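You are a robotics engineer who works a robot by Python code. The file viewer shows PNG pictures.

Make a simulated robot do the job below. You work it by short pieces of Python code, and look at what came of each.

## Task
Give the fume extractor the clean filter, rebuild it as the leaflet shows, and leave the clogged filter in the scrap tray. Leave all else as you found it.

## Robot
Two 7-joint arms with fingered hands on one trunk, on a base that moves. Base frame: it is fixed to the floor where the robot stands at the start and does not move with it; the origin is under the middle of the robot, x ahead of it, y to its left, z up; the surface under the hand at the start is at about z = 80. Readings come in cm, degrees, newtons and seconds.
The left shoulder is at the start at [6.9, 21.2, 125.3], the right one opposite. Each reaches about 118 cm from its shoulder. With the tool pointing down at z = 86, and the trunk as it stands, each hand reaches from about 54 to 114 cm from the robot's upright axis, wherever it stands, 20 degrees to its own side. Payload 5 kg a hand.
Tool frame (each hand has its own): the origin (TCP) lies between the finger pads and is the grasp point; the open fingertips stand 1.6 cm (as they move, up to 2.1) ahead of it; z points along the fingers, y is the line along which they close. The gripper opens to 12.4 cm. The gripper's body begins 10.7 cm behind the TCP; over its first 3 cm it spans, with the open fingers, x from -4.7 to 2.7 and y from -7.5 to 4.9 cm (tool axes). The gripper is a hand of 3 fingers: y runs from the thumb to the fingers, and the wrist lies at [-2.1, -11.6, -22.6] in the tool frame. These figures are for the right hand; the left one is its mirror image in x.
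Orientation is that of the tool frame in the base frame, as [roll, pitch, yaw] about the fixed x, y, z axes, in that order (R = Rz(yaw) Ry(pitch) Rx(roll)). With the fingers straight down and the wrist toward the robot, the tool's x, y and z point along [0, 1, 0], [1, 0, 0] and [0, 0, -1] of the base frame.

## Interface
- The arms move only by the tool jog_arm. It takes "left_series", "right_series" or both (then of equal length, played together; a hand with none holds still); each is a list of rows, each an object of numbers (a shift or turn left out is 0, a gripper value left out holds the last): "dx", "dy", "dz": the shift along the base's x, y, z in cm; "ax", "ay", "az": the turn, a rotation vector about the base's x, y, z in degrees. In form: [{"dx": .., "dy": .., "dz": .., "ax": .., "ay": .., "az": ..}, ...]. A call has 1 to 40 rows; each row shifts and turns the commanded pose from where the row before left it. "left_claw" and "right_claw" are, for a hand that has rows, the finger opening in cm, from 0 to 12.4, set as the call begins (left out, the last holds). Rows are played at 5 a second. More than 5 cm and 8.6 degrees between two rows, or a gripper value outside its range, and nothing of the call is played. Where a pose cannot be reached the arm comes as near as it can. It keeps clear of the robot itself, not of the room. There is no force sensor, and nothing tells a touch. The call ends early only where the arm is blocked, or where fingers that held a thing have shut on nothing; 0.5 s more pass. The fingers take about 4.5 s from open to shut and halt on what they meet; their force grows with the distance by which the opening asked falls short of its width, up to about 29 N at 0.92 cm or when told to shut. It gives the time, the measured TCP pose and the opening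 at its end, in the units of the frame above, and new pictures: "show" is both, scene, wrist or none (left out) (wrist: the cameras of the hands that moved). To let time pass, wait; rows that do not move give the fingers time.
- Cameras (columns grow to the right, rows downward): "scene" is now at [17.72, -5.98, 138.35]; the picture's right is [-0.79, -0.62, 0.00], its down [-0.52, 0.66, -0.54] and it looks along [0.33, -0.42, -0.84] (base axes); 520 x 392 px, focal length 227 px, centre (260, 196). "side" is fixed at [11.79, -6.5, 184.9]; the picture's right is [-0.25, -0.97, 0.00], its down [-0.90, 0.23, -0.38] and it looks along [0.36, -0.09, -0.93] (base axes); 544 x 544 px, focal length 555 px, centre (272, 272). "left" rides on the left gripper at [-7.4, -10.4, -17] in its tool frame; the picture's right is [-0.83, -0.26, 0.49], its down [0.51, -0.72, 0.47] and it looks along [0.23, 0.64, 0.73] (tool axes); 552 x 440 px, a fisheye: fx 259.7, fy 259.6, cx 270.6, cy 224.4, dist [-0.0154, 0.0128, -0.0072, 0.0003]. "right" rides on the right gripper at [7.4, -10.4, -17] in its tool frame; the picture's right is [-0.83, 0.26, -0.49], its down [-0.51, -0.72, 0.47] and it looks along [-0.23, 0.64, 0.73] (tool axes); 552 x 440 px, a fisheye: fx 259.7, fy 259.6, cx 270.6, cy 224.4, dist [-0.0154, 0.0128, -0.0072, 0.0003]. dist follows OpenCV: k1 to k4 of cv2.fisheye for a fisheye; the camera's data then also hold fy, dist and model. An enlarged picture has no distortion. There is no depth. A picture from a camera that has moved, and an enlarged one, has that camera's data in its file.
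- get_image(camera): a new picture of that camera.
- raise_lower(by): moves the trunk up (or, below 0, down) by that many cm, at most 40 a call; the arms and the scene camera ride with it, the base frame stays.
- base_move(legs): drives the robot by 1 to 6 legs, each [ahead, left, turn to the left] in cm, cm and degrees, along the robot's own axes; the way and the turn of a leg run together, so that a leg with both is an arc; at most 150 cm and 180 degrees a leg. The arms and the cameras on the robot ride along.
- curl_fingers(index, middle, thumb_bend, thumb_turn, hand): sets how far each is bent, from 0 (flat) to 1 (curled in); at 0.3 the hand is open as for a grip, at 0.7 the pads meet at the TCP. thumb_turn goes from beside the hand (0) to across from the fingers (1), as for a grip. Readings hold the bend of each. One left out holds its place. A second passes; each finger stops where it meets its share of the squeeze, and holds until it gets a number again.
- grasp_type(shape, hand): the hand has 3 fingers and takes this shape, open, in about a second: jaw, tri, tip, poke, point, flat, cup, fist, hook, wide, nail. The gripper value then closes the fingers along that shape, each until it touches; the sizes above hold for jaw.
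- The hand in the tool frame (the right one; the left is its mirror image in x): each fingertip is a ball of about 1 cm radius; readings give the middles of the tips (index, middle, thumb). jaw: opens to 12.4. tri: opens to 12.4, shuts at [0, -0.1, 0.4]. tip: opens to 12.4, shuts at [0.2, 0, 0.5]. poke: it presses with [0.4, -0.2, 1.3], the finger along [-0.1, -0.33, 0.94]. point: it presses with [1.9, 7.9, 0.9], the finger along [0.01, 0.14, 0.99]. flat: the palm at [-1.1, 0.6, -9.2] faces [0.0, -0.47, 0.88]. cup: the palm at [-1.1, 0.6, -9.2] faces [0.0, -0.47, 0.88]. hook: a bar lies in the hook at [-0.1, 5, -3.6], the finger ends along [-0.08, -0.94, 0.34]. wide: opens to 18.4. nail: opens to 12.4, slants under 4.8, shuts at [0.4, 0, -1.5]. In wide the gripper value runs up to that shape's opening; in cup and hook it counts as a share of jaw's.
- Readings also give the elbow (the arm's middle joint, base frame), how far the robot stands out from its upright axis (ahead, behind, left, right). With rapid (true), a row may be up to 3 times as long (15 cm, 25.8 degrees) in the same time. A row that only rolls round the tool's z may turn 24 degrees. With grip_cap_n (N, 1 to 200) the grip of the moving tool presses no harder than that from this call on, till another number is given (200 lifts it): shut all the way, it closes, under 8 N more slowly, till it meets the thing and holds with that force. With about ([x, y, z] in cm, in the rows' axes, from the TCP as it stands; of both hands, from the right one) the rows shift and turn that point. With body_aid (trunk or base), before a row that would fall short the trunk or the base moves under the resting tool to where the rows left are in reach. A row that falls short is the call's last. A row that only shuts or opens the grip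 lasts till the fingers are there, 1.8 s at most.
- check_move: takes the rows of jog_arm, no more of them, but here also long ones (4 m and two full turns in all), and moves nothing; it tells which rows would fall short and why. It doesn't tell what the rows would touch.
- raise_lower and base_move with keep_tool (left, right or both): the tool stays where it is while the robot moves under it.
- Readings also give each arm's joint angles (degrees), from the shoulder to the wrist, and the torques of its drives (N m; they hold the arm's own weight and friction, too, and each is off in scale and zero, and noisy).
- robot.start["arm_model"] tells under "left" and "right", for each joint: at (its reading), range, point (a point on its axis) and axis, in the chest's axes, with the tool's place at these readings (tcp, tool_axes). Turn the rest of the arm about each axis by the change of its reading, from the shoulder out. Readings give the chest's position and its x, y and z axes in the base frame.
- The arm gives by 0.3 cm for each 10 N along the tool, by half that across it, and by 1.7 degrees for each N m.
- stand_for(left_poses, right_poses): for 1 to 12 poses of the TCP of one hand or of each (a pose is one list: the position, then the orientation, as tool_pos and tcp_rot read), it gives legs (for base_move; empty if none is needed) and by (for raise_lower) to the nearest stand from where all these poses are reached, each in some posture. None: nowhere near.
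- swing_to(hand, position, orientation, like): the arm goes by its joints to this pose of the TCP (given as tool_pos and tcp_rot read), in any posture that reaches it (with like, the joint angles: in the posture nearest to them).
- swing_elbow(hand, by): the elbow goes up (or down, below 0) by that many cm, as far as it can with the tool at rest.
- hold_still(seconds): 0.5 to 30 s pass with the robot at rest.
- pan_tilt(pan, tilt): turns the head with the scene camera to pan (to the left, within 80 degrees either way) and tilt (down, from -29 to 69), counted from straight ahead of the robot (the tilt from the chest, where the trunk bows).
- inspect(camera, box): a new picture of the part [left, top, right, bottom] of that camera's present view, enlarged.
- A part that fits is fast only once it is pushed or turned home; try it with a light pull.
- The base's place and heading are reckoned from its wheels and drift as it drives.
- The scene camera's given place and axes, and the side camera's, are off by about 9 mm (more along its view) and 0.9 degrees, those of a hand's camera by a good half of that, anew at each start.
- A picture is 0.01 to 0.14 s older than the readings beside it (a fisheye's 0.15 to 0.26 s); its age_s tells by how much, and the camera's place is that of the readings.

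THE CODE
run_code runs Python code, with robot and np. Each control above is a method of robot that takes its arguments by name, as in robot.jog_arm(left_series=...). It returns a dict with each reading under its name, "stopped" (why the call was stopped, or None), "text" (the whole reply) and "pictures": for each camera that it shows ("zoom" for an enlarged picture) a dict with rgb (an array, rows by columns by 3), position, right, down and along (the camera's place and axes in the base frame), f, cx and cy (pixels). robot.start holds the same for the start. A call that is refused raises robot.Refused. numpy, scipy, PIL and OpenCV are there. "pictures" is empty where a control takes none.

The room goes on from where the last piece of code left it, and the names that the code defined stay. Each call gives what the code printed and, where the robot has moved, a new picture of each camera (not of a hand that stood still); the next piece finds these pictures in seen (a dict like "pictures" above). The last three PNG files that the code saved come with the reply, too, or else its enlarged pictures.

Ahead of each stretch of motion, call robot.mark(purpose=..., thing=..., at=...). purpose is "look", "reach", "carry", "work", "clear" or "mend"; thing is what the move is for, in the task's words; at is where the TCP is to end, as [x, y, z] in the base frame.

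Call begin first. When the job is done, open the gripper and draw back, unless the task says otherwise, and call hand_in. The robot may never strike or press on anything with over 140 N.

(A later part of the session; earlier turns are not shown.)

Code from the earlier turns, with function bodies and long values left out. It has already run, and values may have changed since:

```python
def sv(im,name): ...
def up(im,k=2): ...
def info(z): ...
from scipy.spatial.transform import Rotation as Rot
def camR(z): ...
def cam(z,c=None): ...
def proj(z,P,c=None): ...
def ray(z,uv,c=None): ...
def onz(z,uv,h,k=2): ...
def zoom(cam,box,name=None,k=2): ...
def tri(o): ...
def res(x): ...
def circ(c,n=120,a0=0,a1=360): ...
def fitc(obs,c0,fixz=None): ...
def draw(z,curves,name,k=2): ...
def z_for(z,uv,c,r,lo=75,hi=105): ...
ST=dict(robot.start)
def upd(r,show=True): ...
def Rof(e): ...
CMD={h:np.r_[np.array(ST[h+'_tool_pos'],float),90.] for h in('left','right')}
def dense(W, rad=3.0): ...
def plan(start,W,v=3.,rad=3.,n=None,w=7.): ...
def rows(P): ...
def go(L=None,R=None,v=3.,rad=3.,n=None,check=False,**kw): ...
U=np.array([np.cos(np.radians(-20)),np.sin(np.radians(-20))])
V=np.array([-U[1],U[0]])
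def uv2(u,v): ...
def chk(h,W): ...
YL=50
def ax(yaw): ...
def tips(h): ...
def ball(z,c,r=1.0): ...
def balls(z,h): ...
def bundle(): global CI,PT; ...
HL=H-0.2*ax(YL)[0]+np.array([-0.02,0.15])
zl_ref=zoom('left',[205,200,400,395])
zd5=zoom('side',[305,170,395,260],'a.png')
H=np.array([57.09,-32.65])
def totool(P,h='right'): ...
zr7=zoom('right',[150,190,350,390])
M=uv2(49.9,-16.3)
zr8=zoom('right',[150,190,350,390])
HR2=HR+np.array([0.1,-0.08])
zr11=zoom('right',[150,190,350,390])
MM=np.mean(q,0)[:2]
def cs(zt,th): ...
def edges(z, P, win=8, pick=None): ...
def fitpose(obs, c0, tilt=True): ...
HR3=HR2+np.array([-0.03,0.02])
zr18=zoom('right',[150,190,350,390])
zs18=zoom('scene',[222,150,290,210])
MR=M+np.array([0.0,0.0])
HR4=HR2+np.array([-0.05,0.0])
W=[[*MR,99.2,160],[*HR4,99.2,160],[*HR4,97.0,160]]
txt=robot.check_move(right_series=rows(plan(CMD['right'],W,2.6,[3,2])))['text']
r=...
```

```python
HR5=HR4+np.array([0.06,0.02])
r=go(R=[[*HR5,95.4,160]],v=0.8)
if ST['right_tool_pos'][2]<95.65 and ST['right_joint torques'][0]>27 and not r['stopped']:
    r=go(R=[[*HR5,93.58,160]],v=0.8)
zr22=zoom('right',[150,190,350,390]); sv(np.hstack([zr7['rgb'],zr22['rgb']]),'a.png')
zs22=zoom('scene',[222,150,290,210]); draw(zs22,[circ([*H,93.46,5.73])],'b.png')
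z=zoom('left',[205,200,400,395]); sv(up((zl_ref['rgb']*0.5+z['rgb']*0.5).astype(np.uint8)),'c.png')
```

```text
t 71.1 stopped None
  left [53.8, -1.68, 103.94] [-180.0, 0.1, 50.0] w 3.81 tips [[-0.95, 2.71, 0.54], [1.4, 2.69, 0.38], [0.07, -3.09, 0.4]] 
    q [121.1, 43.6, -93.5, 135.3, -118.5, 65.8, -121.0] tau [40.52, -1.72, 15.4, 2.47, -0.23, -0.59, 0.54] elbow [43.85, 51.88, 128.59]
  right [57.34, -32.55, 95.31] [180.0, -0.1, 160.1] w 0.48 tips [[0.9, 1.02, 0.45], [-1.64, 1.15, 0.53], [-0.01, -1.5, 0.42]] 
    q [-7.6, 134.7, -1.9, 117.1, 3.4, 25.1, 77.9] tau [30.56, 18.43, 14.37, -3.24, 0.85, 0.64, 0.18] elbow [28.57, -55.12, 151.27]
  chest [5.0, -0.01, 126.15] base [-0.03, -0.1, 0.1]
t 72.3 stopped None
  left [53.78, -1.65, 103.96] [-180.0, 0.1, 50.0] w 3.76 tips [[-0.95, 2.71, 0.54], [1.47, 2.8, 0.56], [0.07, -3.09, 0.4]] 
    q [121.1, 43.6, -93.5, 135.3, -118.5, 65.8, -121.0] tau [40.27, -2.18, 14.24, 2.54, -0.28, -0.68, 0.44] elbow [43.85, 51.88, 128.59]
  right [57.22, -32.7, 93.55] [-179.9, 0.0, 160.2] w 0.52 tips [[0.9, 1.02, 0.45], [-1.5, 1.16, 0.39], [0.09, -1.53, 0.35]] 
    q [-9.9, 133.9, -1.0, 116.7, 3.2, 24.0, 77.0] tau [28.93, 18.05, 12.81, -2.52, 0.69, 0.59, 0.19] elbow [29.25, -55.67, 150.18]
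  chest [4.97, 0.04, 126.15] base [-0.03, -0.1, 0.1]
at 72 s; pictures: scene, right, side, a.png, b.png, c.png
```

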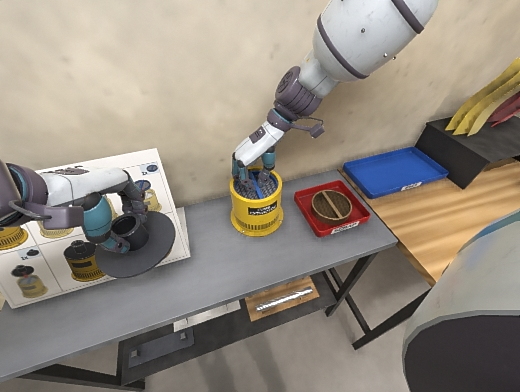

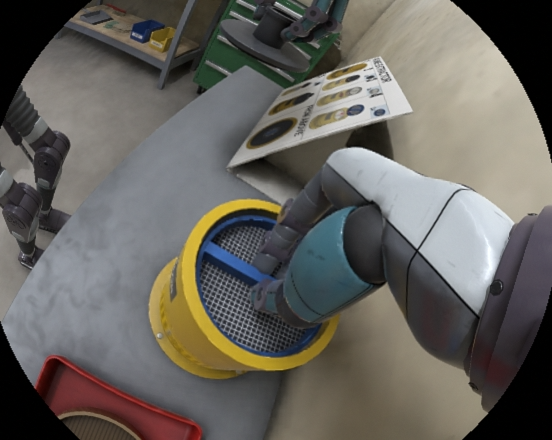

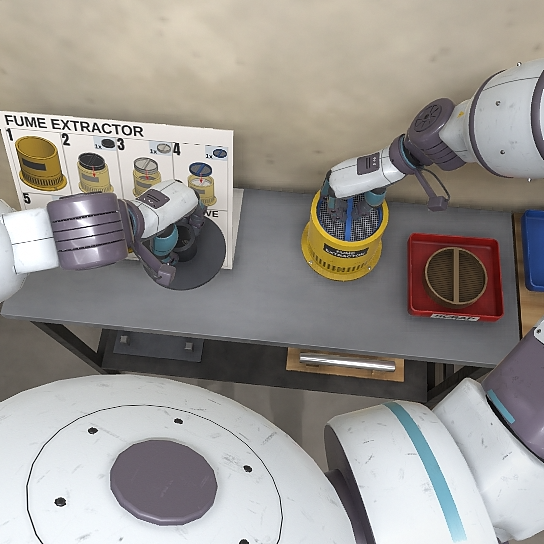

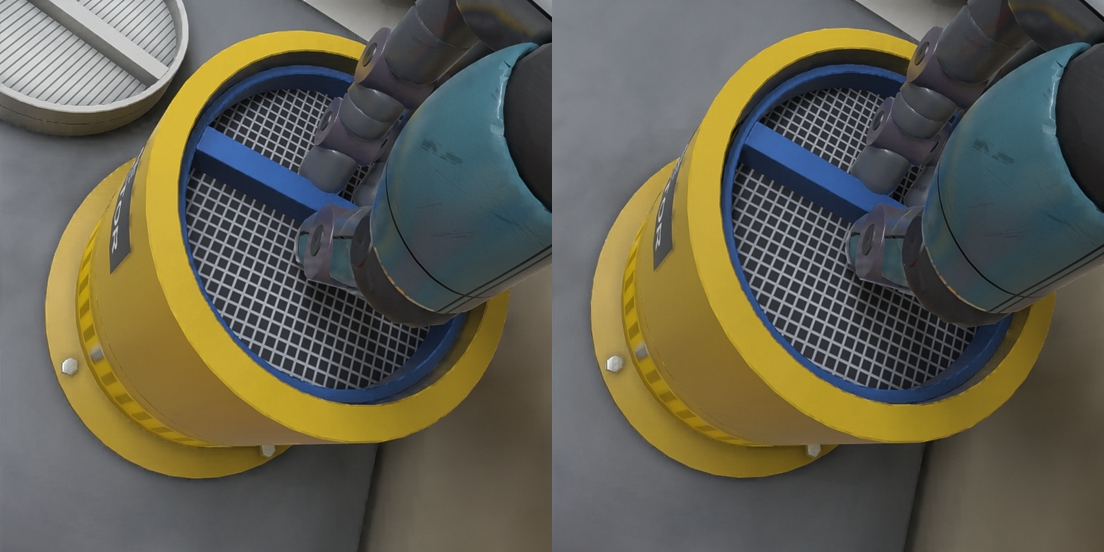

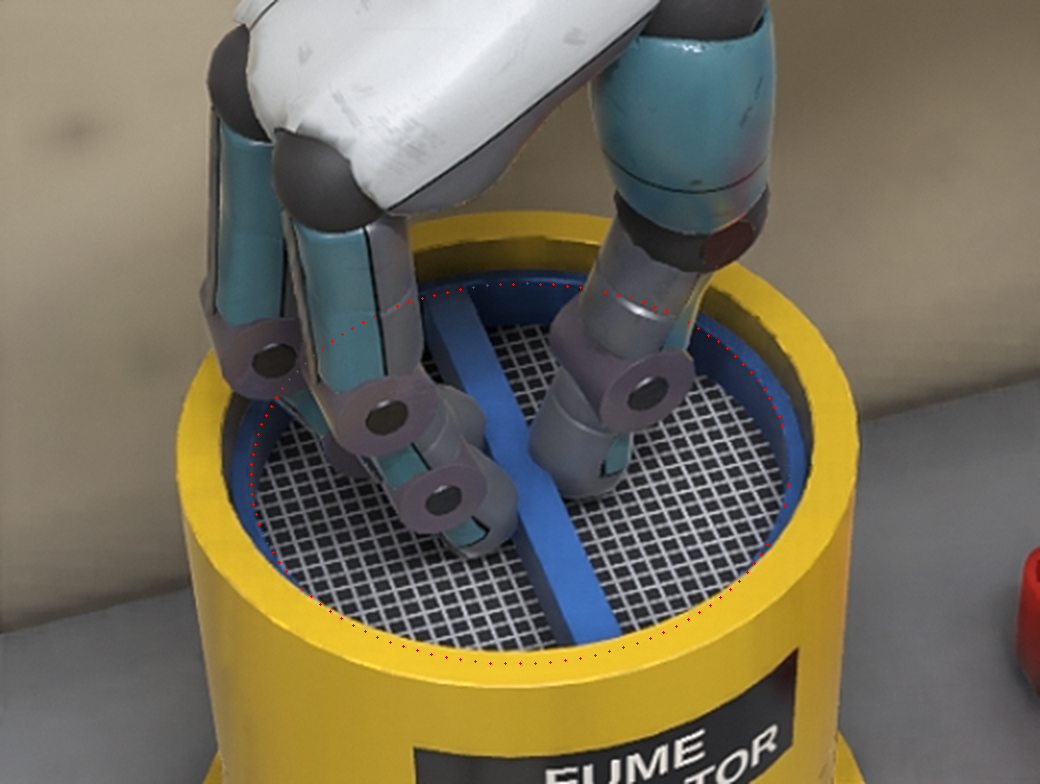

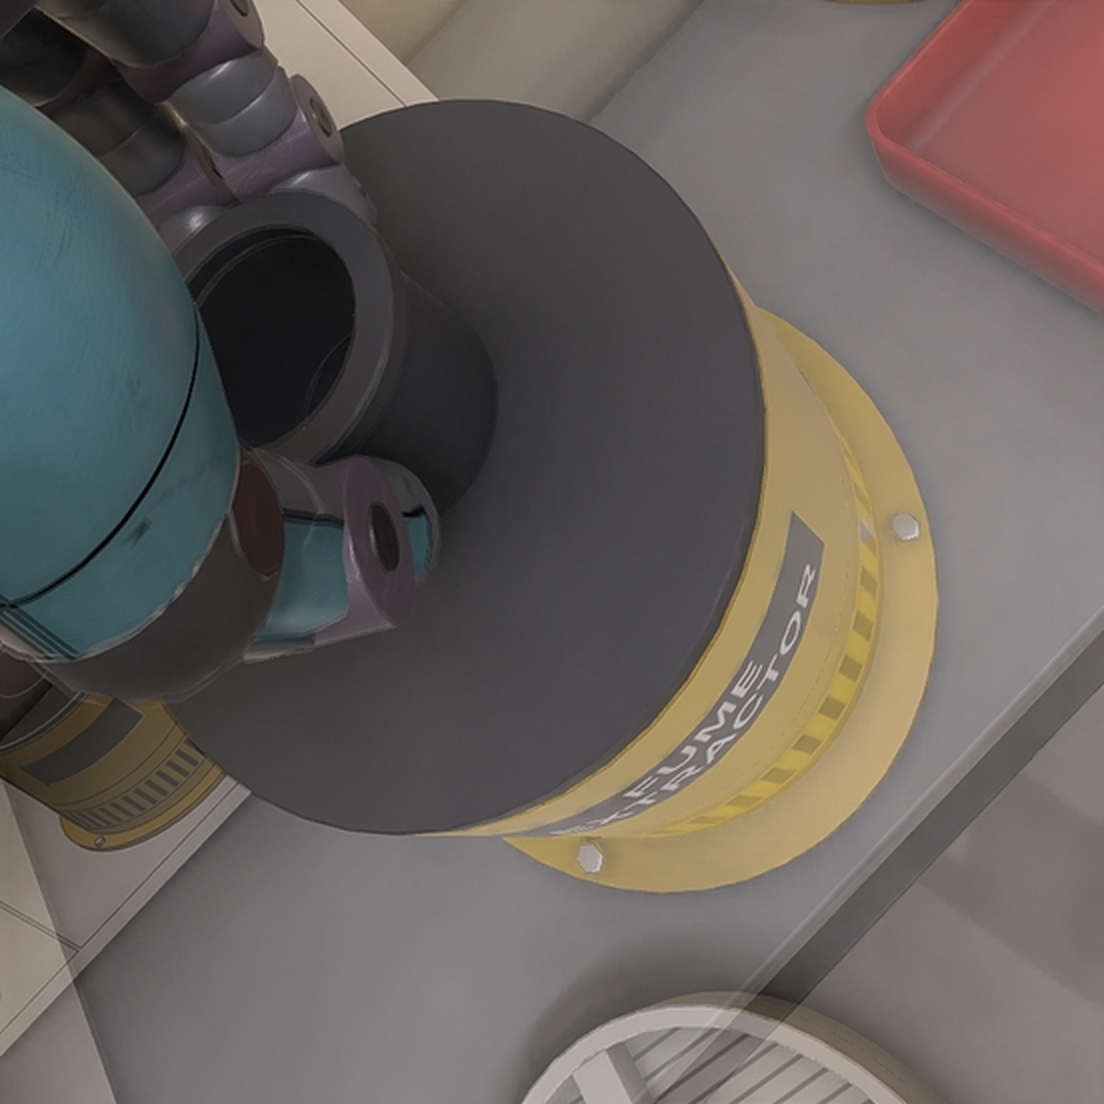

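```python
RP=uv2(54,-37)
W=[[*HR5,101,160],[*RP,104,150]]
P=plan(CMD['right'],W,3,3)
rw=[{},{},{}]+rows(P)
txt=robot.check_move(right_series=rw)['text']; print(txt)
if 'every row' in txt:
    robot.mark(purpose="clear",thing="blue mesh",at=[*RP,104])
    r=upd(robot.jog_arm(right_series=rw,right_claw=12.4)); CMD['right']=P[-1].copy()
    zd23=zoom('side',[305,170,395,260]); sv(np.hstack([zd5['rgb'],zd23['rgb']]),'a.png')
WL=[[*(HL+[-0.3,1]),103.5,YL],[*HL,102.3,YL],[*HL,100.0,YL]]
print(robot.check_move(left_series=rows(plan(CMD['left'],WL,2.8,[4,1])))['text'])
```

```text
every row is in reach
right fingertips at the last pose, as now bent (base frame): [[37.8, -51.8, 103.4], [40.0, -52.9, 103.5], [37.4, -54.4, 103.6]]
t 81.2 stopped None
  left [53.78, -1.66, 103.96] [-180.0, 0.1, 50.0] w 3.77 tips [[-0.84, 2.78, 0.54], [1.5, 2.92, 0.51], [0.07, -3.09, 0.4]] 
    q [121.1, 43.6, -93.5, 135.3, -118.5, 65.8, -121.0] tau [40.47, -2.57, 15.25, 1.86, -0.16, -0.6, 0.43] elbow [43.89, 51.77, 128.51]
  right [38.15, -53.1, 103.73] [179.7, 0.0, 150.2] w 11.75 tips [[0.92, 7.05, 0.39], [-1.61, 7.14, 0.54], [0.03, -7.21, 0.28]] 
    q [35.6, 135.6, -50.9, 121.8, -0.3, 42.9, 68.1] tau [9.12, 30.55, 13.58, -4.55, 0.99, 0.82, 0.22] elbow [3.72, -56.38, 157.36]
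  chest [4.97, 0.01, 126.15] base [-0.03, -0.1, 0.1]
every row is in reach
left fingertips at the last pose, as now bent (base frame): [[58.5, -35.2, 99.6], [60.1, -33.5, 99.6], [54.5, -30.8, 99.7]]
at 82 s; pictures: scene, right, side, a.png
```

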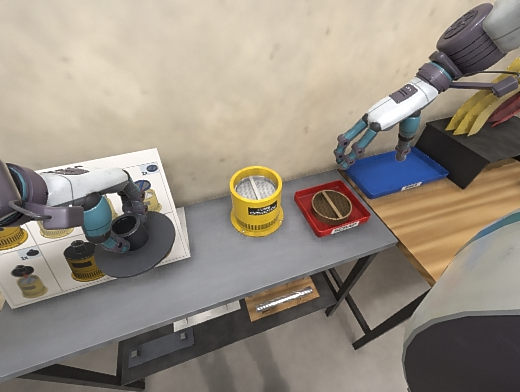

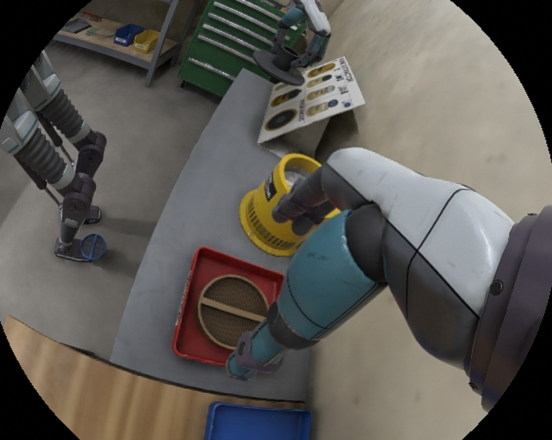

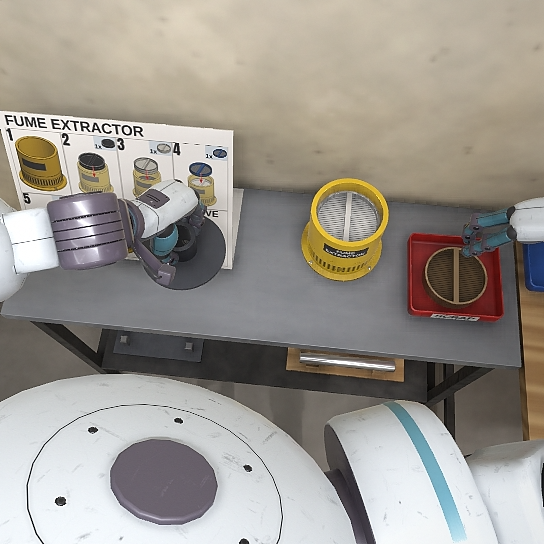

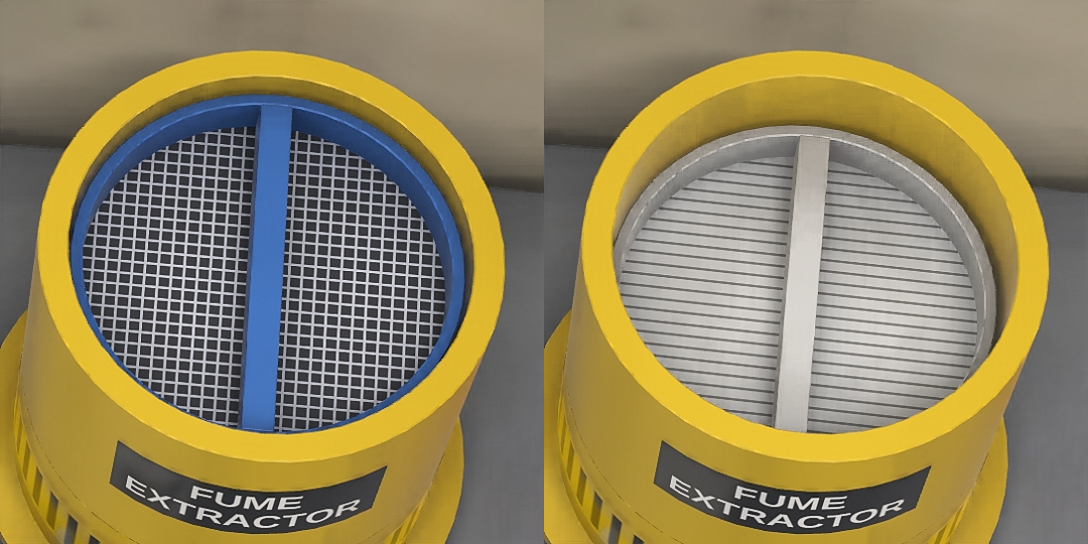

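```python
r=upd(robot.hold_still(seconds=1.0)); print(r['text'])
zr24=zoom('right',[40,195,135,285],'a.png'); info(zr24)
zr25=zoom('right',[0,60,170,300],'b.png')
```

```text
t 84.5 stopped None
  left [53.79, -1.67, 103.95] [-180.0, 0.1, 50.0] w 3.77 tips [[-0.84, 2.78, 0.54], [1.5, 2.92, 0.51], [0.07, -3.09, 0.4]] 
    q [121.1, 43.6, -93.5, 135.3, -118.5, 65.8, -121.0] tau [40.09, -1.55, 15.14, 2.83, -0.1, -0.56, 0.61] elbow [44.1, 51.41, 128.58]
  right [38.17, -53.09, 103.72] [179.8, -0.1, 150.2] w 11.75 tips [[0.92, 7.05, 0.39], [-1.61, 7.14, 0.54], [0.03, -7.21, 0.28]] 
    q [35.5, 135.7, -50.8, 121.8, -0.3, 42.9, 68.2] tau [9.49, 29.96, 12.99, -4.3, 1.04, 0.79, 0.21] elbow [3.64, -56.74, 157.73]
  chest [4.99, 0.01, 126.15] base [-0.03, -0.1, 0.1]
time: 84.5
left_tool_pos: [53.79, -1.67, 103.95]
left_tcp_rot: [-180.0, 0.1, 50.0]
left_width: 3.77
left_shape: jaw
left_bend: [0.58, 0.58, 0.57, 1.0]
left_fingertips: [[-0.84, 2.78, 0.54], [1.5, 2.92, 0.51], [0.07, -3.09, 0.4]]
left_joint angles: [121.1, 43.6, -93.5, 135.3, -118.5, 65.8, -121.0]
left_joint torques: [40.09, -1.55, 15.14, 2.83, -0.1, -0.56, 0.61]
left_elbow: [44.1, 51.41, 128.58]
right_tool_pos: [38.17, -53.09, 103.72]
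right_tcp_rot: [179.8, -0.1, 150.2]
right_width: 11.75
right_shape: jaw
right_bend: [0.3, 0.3, 0.33, 0.97]
right_fingertips: [[0.92, 7.05, 0.39], [-1.61, 7.14, 0.54], [0.03, -7.21, 0.28]]
right_joint angles: [35.5, 135.7, -50.8, 121.8, -0.3, 42.9, 68.2]
right_joint torques: [9.49, 29.96, 12.99, -4.3, 1.04, 0.79, 0.21]
right_elbow: [3.64, -56.74, 157.73]
trunk travel left (down, up): [-44.7, 11.7]
robot x, y, heading: [-0.03, -0.1, 0.1]
stands out: [61.4, 26.0, 59.4, 73.3]
chest position: [4.99, 0.01, 126.15]
chest axes: [[0.8986, 0.0, -0.4387], [0.0, 1.0, 0.0], [0.4387, 0.0, 0.8986]]
head pan, tilt: [-38.0, 48.0]
{'position': array([ 26.58, -58.53, 120.8 ]), 'right': array([ 0.8498, -0.1892,  0.492 ]), 'down': array([ 0.0802, -0.8762, -0.4753]), 'along': array([ 0.521 ,  0.4434, -0.7293]), 'f': 781.3, 'cx': 1003.8, 'cy': 206.5, 'age_s': 0.242, 'cam': 'right'} (552, 552, 3)
at 85 s; pictures: scene, side, a.png, b.png
```

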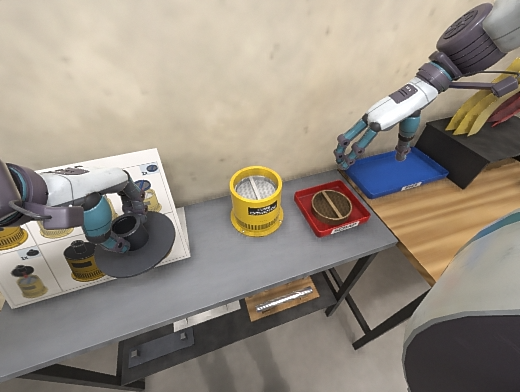

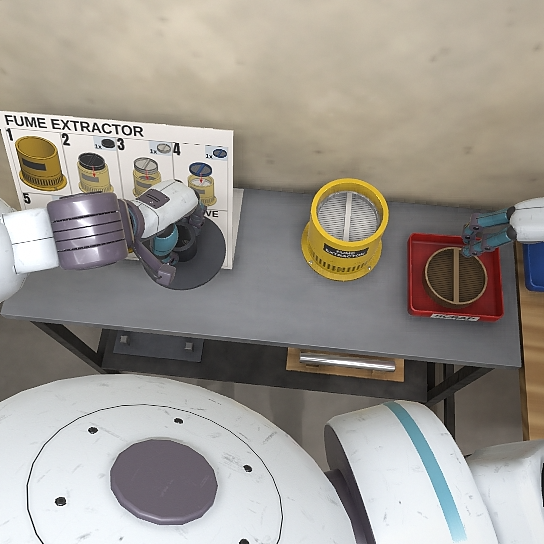

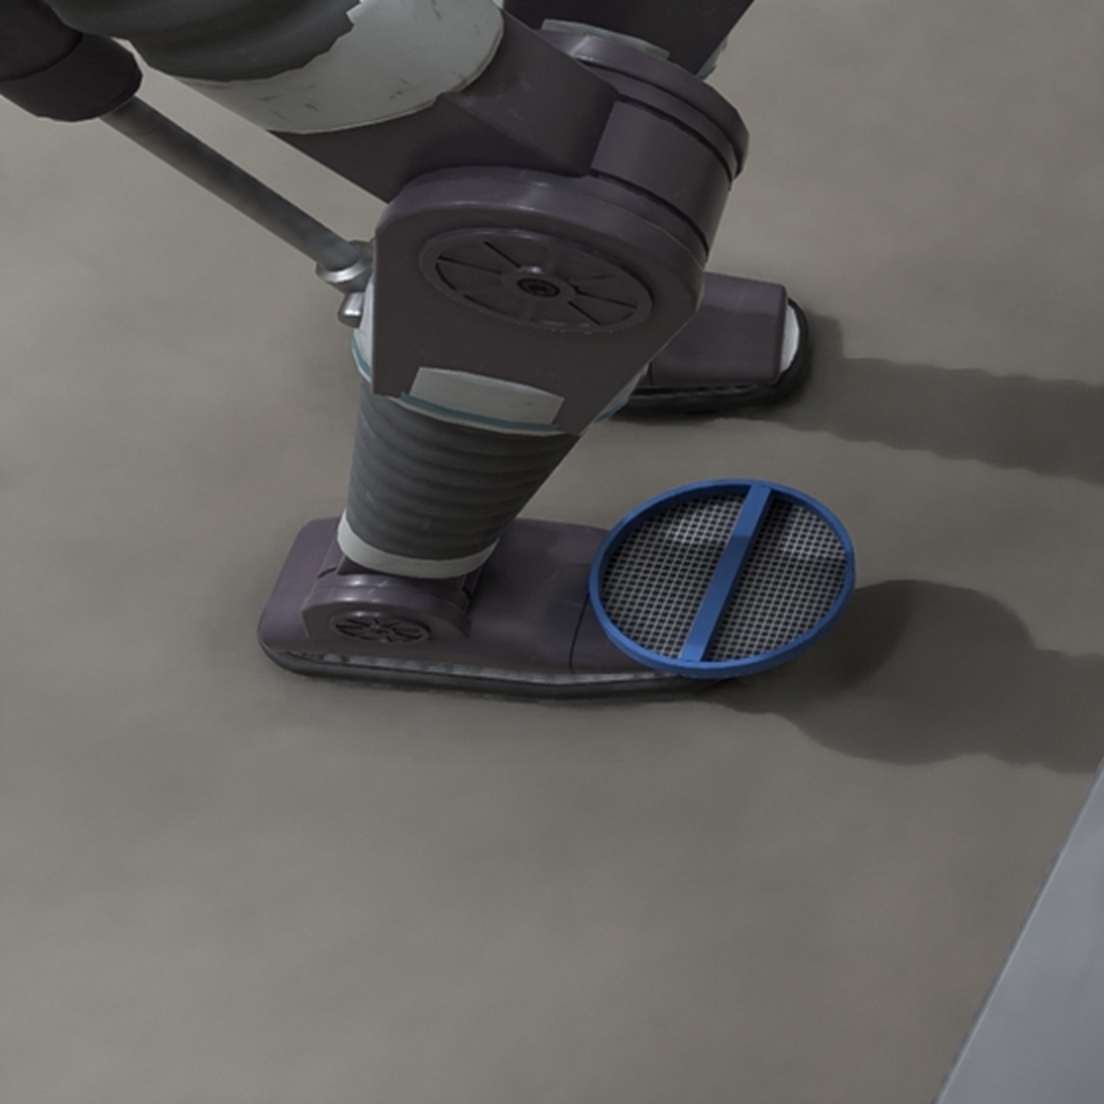

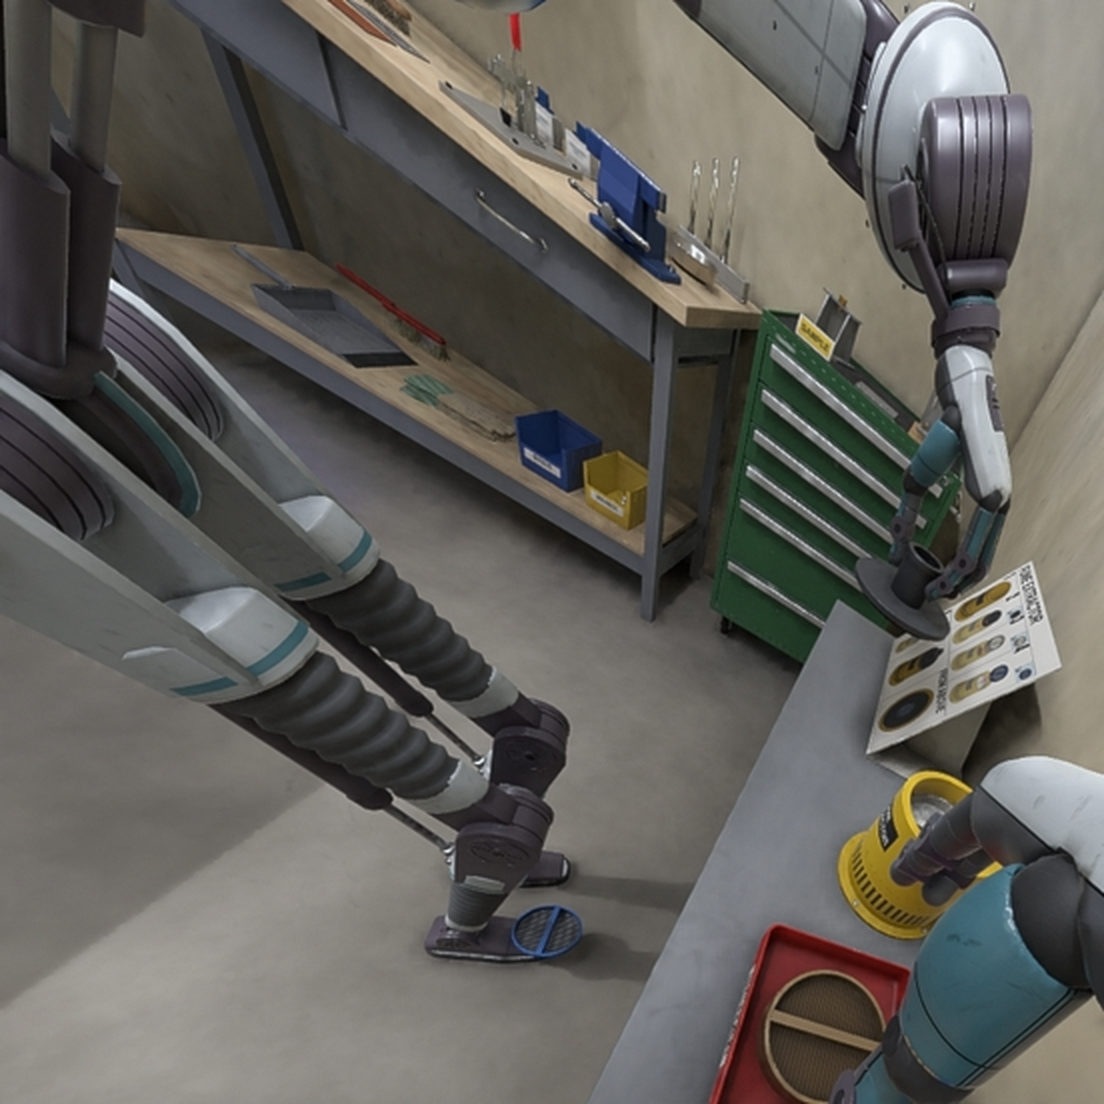

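```python
g=robot.get_image(camera='left'); sv(up(g['pictures']['left']['rgb']),'a.png')
zl24=zoom('left',[450,330,520,400],'b.png'); info(zl24)
zr26=zoom('right',[72,226,114,268],'c.png'); info(zr26)
```

```text
{'position': array([ 41.14,  -0.78, 121.  ]), 'right': array([-0.7351, -0.4658, -0.4926]), 'down': array([-0.2257,  0.8533, -0.4701]), 'along': array([ 0.6393, -0.2344, -0.7324]), 'f': 341.8, 'cx': -181.2, 'cy': -181.2, 'age_s': 0.218, 'cam': 'left'} (552, 552, 3)
{'position': array([ 26.59, -58.53, 120.8 ]), 'right': array([ 0.8498, -0.1892,  0.492 ]), 'down': array([ 0.0802, -0.8762, -0.4753]), 'along': array([ 0.521 ,  0.4433, -0.7294]), 'f': 1908.0, 'cx': 1873.0, 'cy': 63.5, 'age_s': 0.216, 'cam': 'right'} (552, 552, 3)
at 88 s; pictures: a.png, b.png, c.png
```

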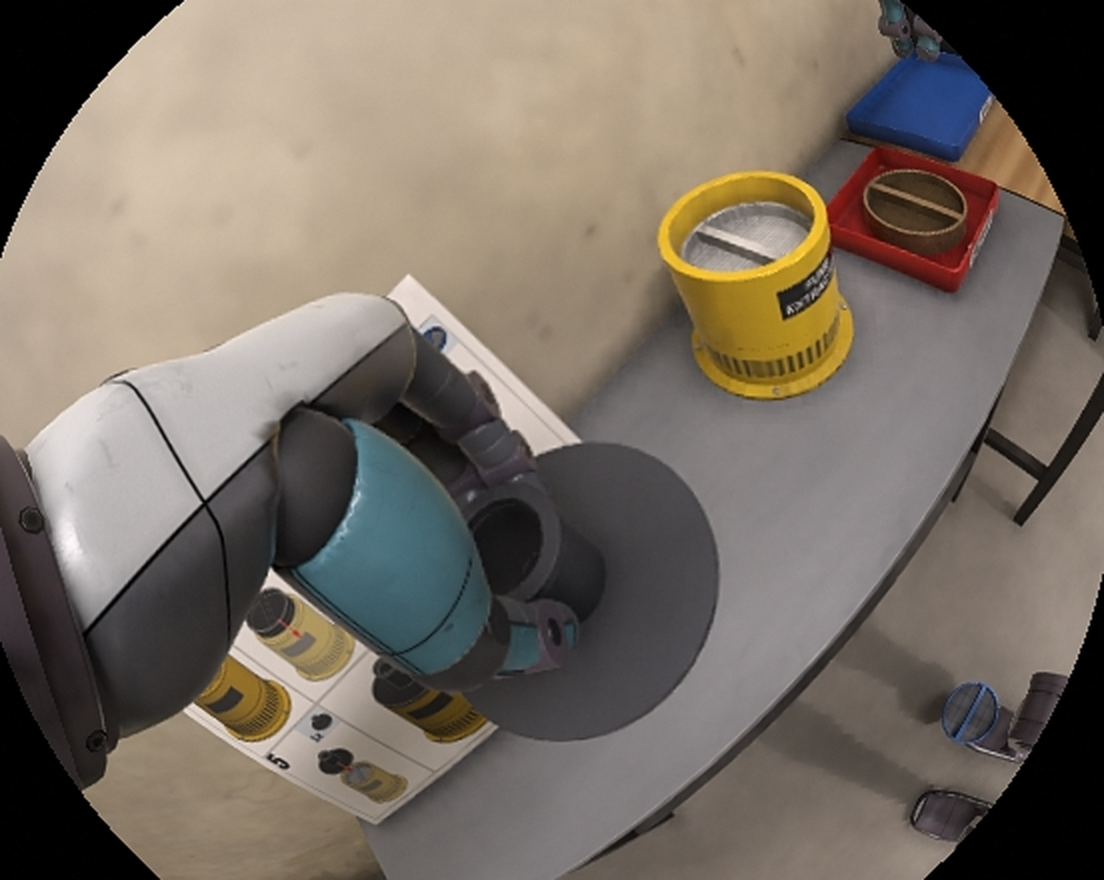

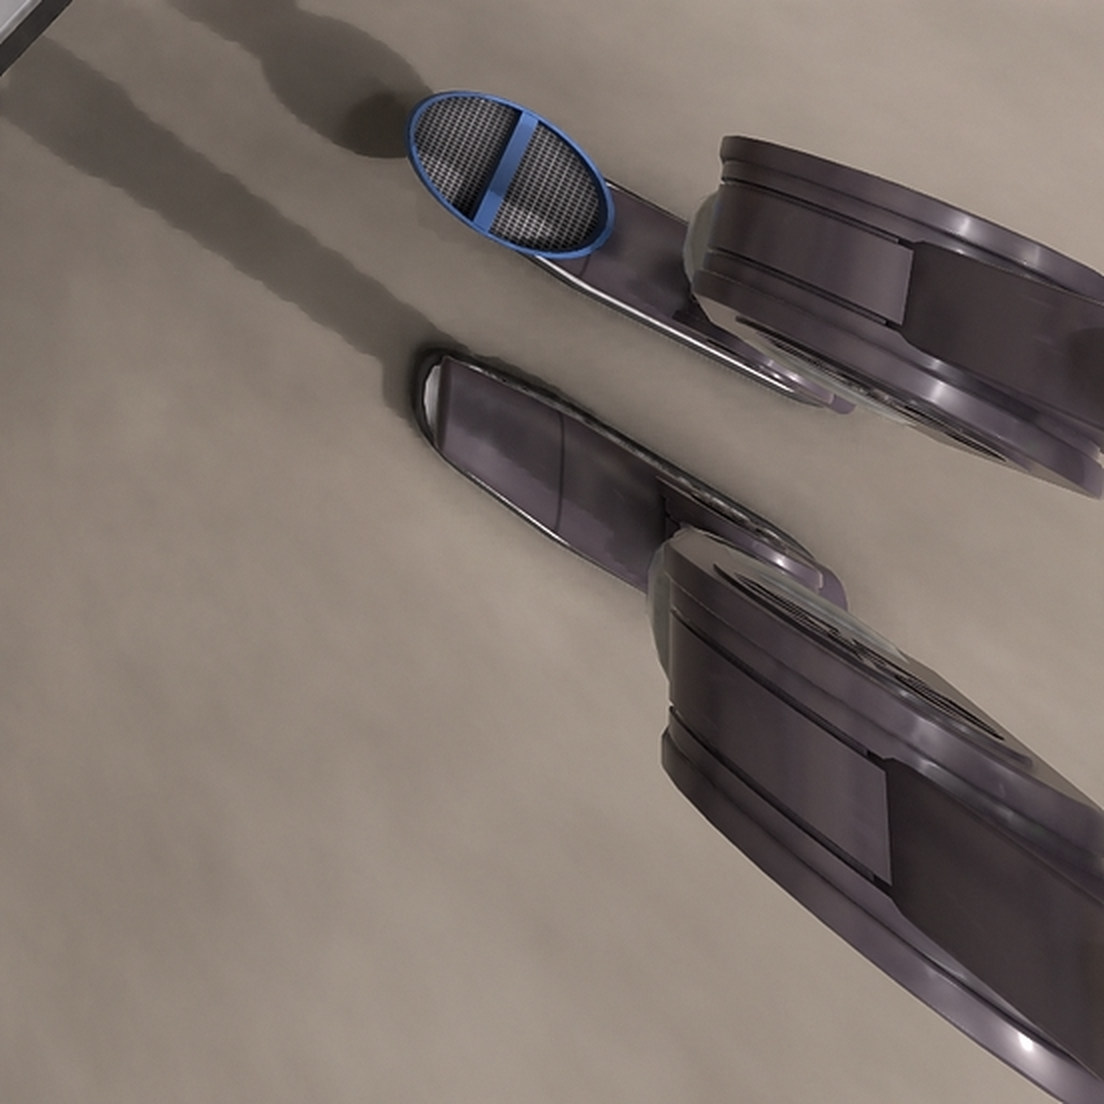

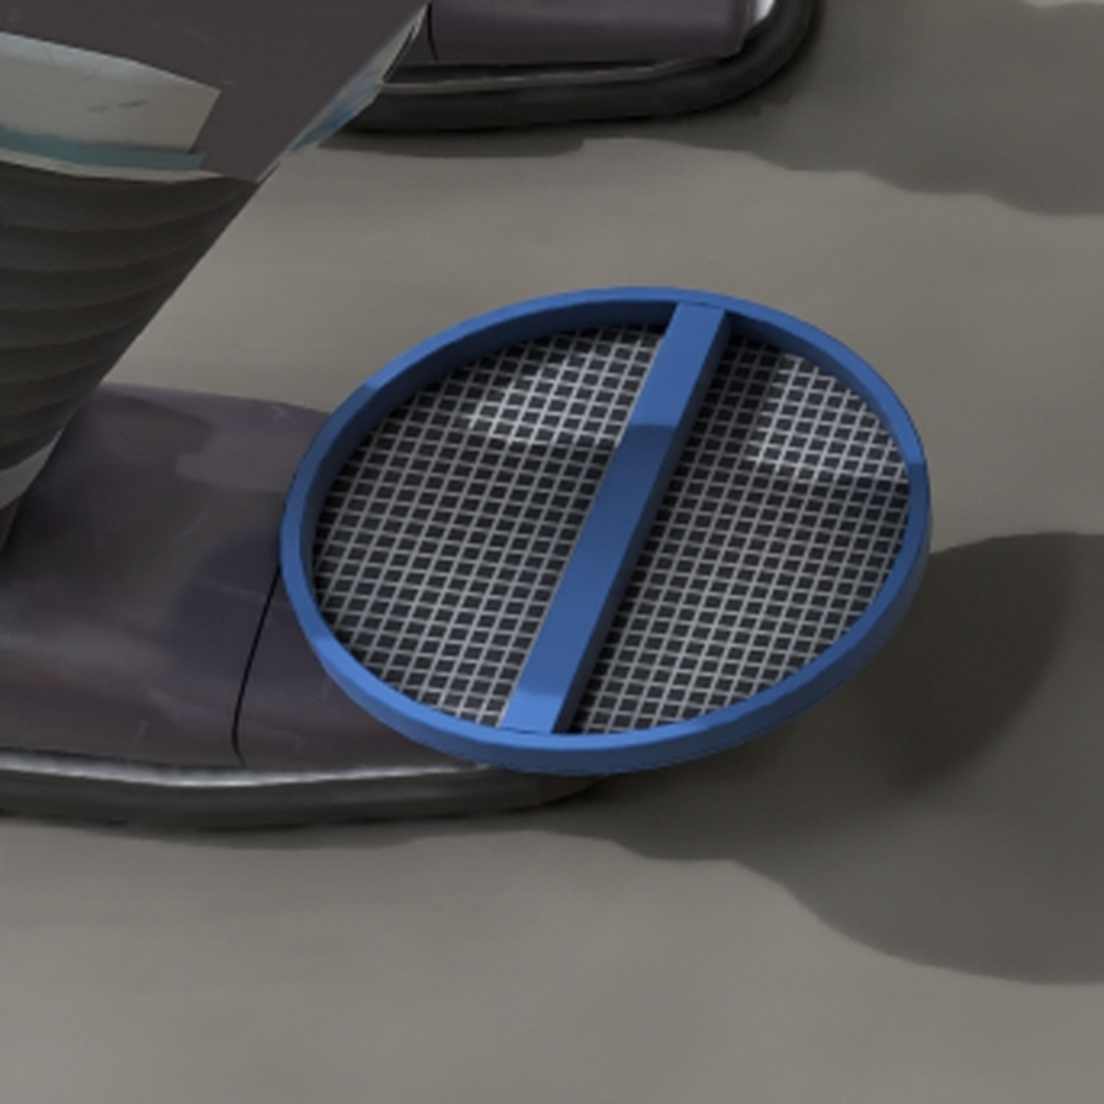

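```python
q=[tri([(zr26,678,304),(zl24,490,233)]),tri([(zr26,726,311),(zl24,473,222)]),tri([(zr26,500,727),(zl24,540,118)]),tri([(zr26,552,733),(zl24,524,110)])]
print(np.round(q,2),np.mean(q,0),np.linalg.norm(q[0]-q[2]))
o=[(zr26,[(279,545),(640,287),(930,500),(560,749),(365,385),(850,350),(830,665),(350,680)],6.12,0),(zl24,[(408,138),(457,93),(615,212),(560,258)],6.12,0)]
print(fitpose(o,np.mean(q,0)))
print('left toe',tri([(zr24,808,345),(zl24,418,400)]),'left toe top',tri([(zr24,785,288),(zl24,440,452)]),tri([(zr24,781,375),(zl24,447,361)]))
print('knee',tri([(zr24,620,100),(zl24,912,243)]))
c=np.mean(q,0)
for yaw in (0,45,90,135,180,-135,-90,-45):
    try:
        r=robot.stand_for(right_poses=[[*c,180,0,yaw]]); print(yaw,r['text'])
    except robot.Refused as e: print(yaw,'ref',e)
```

```text
[[ 11.52  -5.28  10.89]
 [ 12.55  -5.46  10.96]
 [  9.84 -16.7   11.33]
 [ 10.79 -16.82  11.26]] [ 11.1744224  -11.06724946  11.11102801] 11.550312805717914
(array([ 11.18, -10.91,  10.7 ]), array([1. , 0.2]), np.float64(0.171))
left toe [11.4013656  11.45479628 -0.16450681] left toe top [10.1724265  14.02980755  2.89138101] [10.86275381  6.75375273  3.48208995]
knee [ 12.0494285  -11.43312389  56.55723903]
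0 legs: [[-15.0, 15.0, 0.0]]
by: -20.0
45 legs: [[-7.5, 15.0, 0.0]]
by: -20.0
90 legs: [[0.0, 7.5, 0.0]]
by: -30.0
135 legs: [[0.0, 7.5, 0.0]]
by: -20.0
180 legs: [[-7.5, 0.0, 0.0]]
by: -20.0
-135 legs: [[-7.5, 0.0, 0.0]]
by: -20.0
-90 legs: [[0.0, 7.5, 0.0]]
by: -20.0
-45 legs: [[0.0, 15.0, 0.0]]
by: -20.0
at 90 s; pictures: scene, side
```

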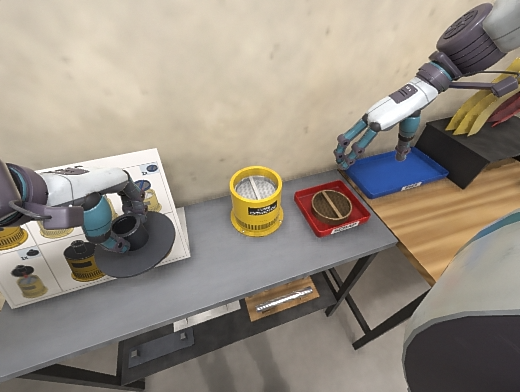

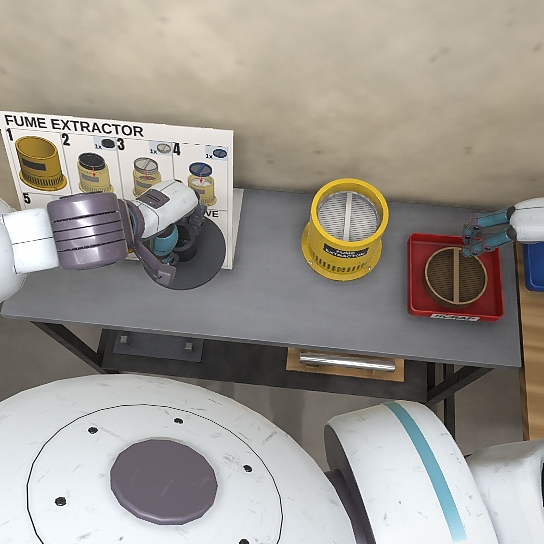

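```python
import time
z=zoom('right',[72,226,114,268]); sv(np.hstack([zr26['rgb'],z['rgb']]),'a.png')
t0=time.time()
def sf(pose,h='right'):
    try: return robot.stand_for(**{h+'_poses':[list(map(float,pose))]})['text'].replace('\n',' ')
    except robot.Refused as e: return 'ref '+str(e)
for zz in (11.2,13,16,20):
    for yaw in (-98.5,180):
        print(zz,yaw,sf([11.2,-11,zz,180,0,yaw]))
for a in (0,-30,-60,-90):
    p=np.array([11.2,-11])+5.95*np.array([np.cos(np.radians(a)),np.sin(np.radians(a))])
    print('rim',a,sf([*p,11.2,180,0,a+270]))
print(time.time()-t0)
```

```text
11.2 -98.5 legs: [[-7.5, 0.0, 0.0]] by: -30.0
11.2 180 legs: [[0.0, 7.5, 0.0]] by: -20.0
13 -98.5 legs: [[-7.5, 0.0, 0.0]] by: -20.0
13 180 legs: [[-7.5, 0.0, 0.0]] by: -20.0
16 -98.5 legs: [[-7.5, 7.5, 0.0]] by: -20.0
16 180 legs: [[-7.5, 0.0, 0.0]] by: -20.0
20 -98.5 legs: [[-7.5, -7.5, 0.0]] by: -20.0
20 180 legs: [[-7.5, 0.0, 0.0]] by: -10.0
rim 0 legs: [[7.5, 7.5, 0.0]] by: -20.0
rim -30 legs: [] by: -20.0
rim -60 legs: [] by: -20.0
rim -90 legs: [[0.0, 7.5, 0.0]] by: -20.0
4.220468759536743
at 92 s; pictures: scene, side, a.png
```

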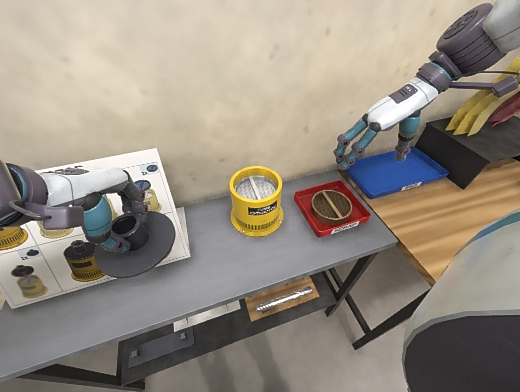

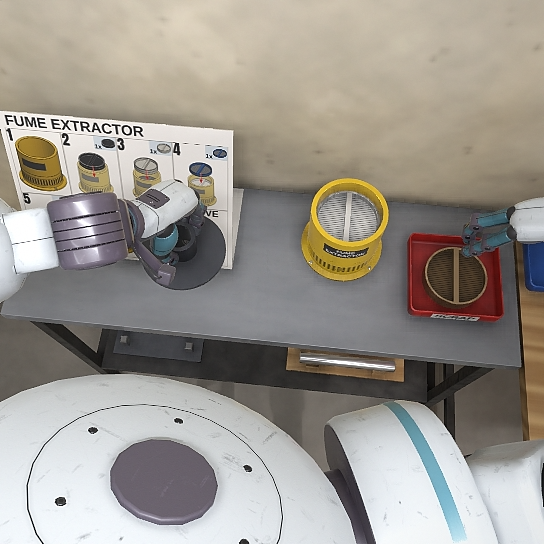

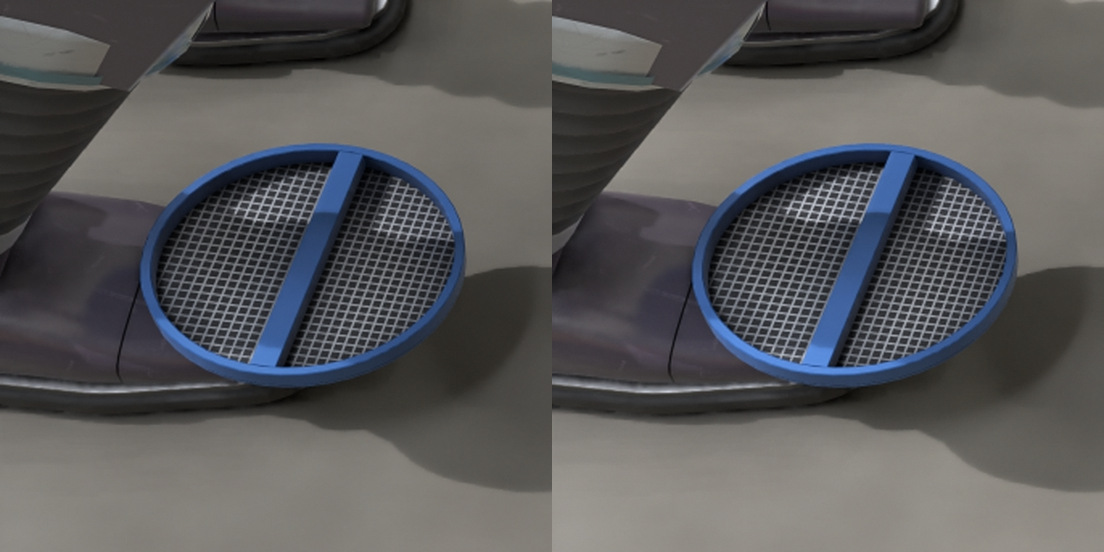

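```python
C0=np.array([11.2,-11.0,11.0]); bd=np.array([np.cos(np.radians(81.5)),np.sin(np.radians(81.5)),0])
def ori(yaw,ly=0,lx=0): return Rof([180,0,yaw])*Rot.from_euler('y',ly,degrees=True)*Rot.from_euler('x',lx,degrees=True)
def eul(R): return R.as_euler('xyz',degrees=True)
def chkpose(p,R,h='right'):
    d=np.array(p)-np.array(ST[h+'_tool_pos']); a=(R*Rof(ST[h+'_tcp_rot']).inv()).as_rotvec(degrees=True)
    try: return robot.check_move(**{h+'_series':[dict(zip(['dx','dy','dz','ax','ay','az'],map(float,np.r_[d,a])))]})['text'].split('\n')[0]
    except robot.Refused as e: return 'ref '+str(e)
t0=time.time()
for off in (0,-2.8):
    for yaw in (261.5,245,230):
        for ly in (0,-12,-25):
            R=ori(yaw,ly); p=C0+off*bd+[0,0,.2]
            print(off,yaw,ly,'wrist',(p+R.apply([-2.1,-11.6,-22.6])).round(0),sf([*p,*eul(R)]))
print(chkpose(C0,ori(261.5)))
print(chkpose(C0-2.8*bd,ori(250,-10)))
print(time.time()-t0)
```

```text
0 261.5 0 wrist [ 23. -11.  34.] legs: [[-7.5, 0.0, 0.0]] by: -30.0
0 261.5 -12 wrist [ 22. -15.  34.] legs: [[0.0, 7.5, 0.0]] by: -20.0
0 261.5 -25 wrist [ 22. -20.  33.] legs: [[0.0, 7.5, 0.0]] by: -20.0
0 245 0 wrist [ 23. -14.  34.] legs: [[-7.5, 0.0, 0.0]] by: -30.0
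0 245 -12 wrist [ 21. -18.  34.] legs: [[-7.5, 0.0, 0.0]] by: -20.0
0 245 -25 wrist [ 18. -23.  33.] legs: [[-7.5, 0.0, 0.0]] by: -30.0
0 230 0 wrist [ 21. -17.  34.] legs: [[-7.5, 0.0, 0.0]] by: -20.0
0 230 -12 wrist [ 18. -20.  34.] legs: [[-7.5, 0.0, 0.0]] by: -20.0
0 230 -25 wrist [ 15. -24.  33.] legs: [[-7.5, 0.0, 0.0]] by: -20.0
-2.8 261.5 0 wrist [ 23. -13.  34.] legs: [[0.0, 7.5, 0.0]] by: -20.0
-2.8 261.5 -12 wrist [ 22. -18.  34.] legs: [[0.0, 7.5, 0.0]] by: -20.0
-2.8 261.5 -25 wrist [ 21. -23.  33.] legs: [[7.5, 7.5, 0.0]] by: -20.0
-2.8 245 0 wrist [ 22. -17.  34.] legs: [[0.0, 7.5, 0.0]] by: -20.0
-2.8 245 -12 wrist [ 20. -21.  34.] legs: [[0.0, 7.5, 0.0]] by: -20.0
-2.8 245 -25 wrist [ 18. -26.  33.] legs: [[-7.5, 0.0, 0.0]] by: -30.0
-2.8 230 0 wrist [ 21. -20.  34.] legs: [[0.0, 7.5, 0.0]] by: -20.0
-2.8 230 -12 wrist [ 18. -23.  34.] legs: [[0.0, 7.5, 0.0]] by: -20.0
-2.8 230 -25 wrist [ 15. -27.  33.] legs: [[-7.5, 0.0, 0.0]] by: -20.0
right hand would fall short: row 1 (row 1: the arm would meet the robot's body; short by 19.6 cm and 20.0 degrees; no clear posture reaches the last pose from here; it does with the base 0.0 cm ahead and 10.0 to the left and the trunk moved by -15.0; with body_aid the robot looks for a place from which the rows are in reach)
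right hand would fall short: row 1 (row 1: the arm would meet the robot's body; short by 14.1 cm and 14.0 degrees; no clear posture reaches the last pose from here; it does with the base 7.1 cm ahead and 7.1 to the left and the trunk moved by -15.0; with body_aid the robot looks for a place from which the rows are in reach)
12.891221046447754
at 95 s; pictures: scene, side
```

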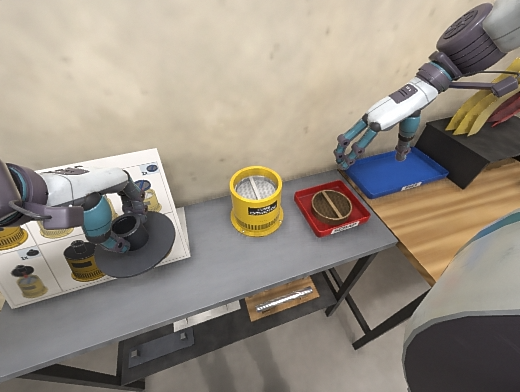

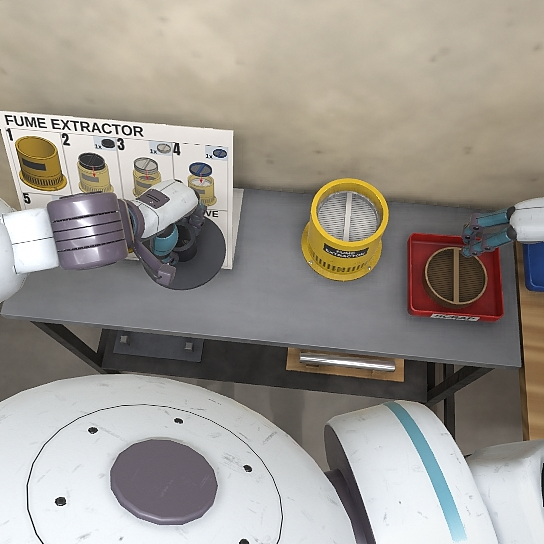

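```python
AM=robot.start['arm_model']
def fk(h,q,chest=None):
    m=AM[h]; R=np.eye(3); t=np.zeros(3); pts=[]
    for a,p,q0,qi in zip(m['axis'],m['point'],m['at'],q):
        p=np.array(p); pts.append(R@p+t)
        Ri=Rot.from_rotvec(np.array(a)/np.linalg.norm(a)*np.radians(qi-q0)).as_matrix()
        t=R@(p-Ri@p)+t; R=R@Ri
    tcp=R@np.array(m['tcp'])+t; Rt=R@np.array(m['tool_axes']).T
    cp,cR=chest if chest is not None else (np.array(ST['chest position']),np.array(ST['chest axes']).T)
    return cp+cR@tcp,cR@Rt,cp+np.array(pts)@cR.T
p,R,pts=fk('right',ST['right_joint angles']); print(p,eul(Rot.from_matrix(R)),pts.round(1))
robot.mark(purpose="look",thing="fallen blue mesh",at=[float(x) for x in ST['right_tool_pos']])
r=upd(robot.pan_tilt(pan=-62,tilt=69),False)
zs27=zoom('scene',[0,0,520,392],'a.png'); info(zs27)
zr27=zoom('right',[0,200,240,440],'b.png'); info(zr27)
zl27=zoom('left',[440,80,552,300],'c.png'); info(zl27)
```

```text
[ 38.09140159 -53.10170076 103.77891985] [ 1.79766024e+02 -9.02708443e-02  1.50233825e+02] [[  6.8 -12.8 125.3]
 [  6.8 -21.2 125.3]
 [  5.1 -31.2 135.4]
 [  3.7 -56.6 157.5]
 [ 14.1 -61.2 148.4]
 [ 34.2 -64.3 126.3]
 [ 35.8 -61.4 121.9]]
{'position': array([ 15.89,  -5.34, 136.98]), 'right': array([-8.828e-01, -4.698e-01,  1.000e-04]), 'down': array([-0.4379,  0.8227, -0.3627]), 'along': array([ 0.1703, -0.3202, -0.9319]), 'f': 227.2, 'cx': 260.0, 'cy': 196.0, 'age_s': 0.091, 'cam': 'scene'} (392, 520, 3)
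{'position': array([ 26.59, -58.53, 120.8 ]), 'right': array([ 0.8498, -0.1891,  0.492 ]), 'down': array([ 0.0802, -0.8762, -0.4753]), 'along': array([ 0.521 ,  0.4434, -0.7293]), 'f': 239.6, 'cx': 513.7, 'cy': 38.0, 'age_s': 0.222, 'cam': 'right'} (552, 552, 3)
{'position': array([ 41.14,  -0.78, 121.  ]), 'right': array([-0.7351, -0.4658, -0.4926]), 'down': array([-0.2257,  0.8533, -0.4701]), 'along': array([ 0.6393, -0.2344, -0.7324]), 'f': 128.7, 'cx': 275.8, 'cy': 275.8, 'age_s': 0.227, 'cam': 'left'} (552, 552, 3)
at 97 s; pictures: scene, side, a.png, b.png, c.png
```

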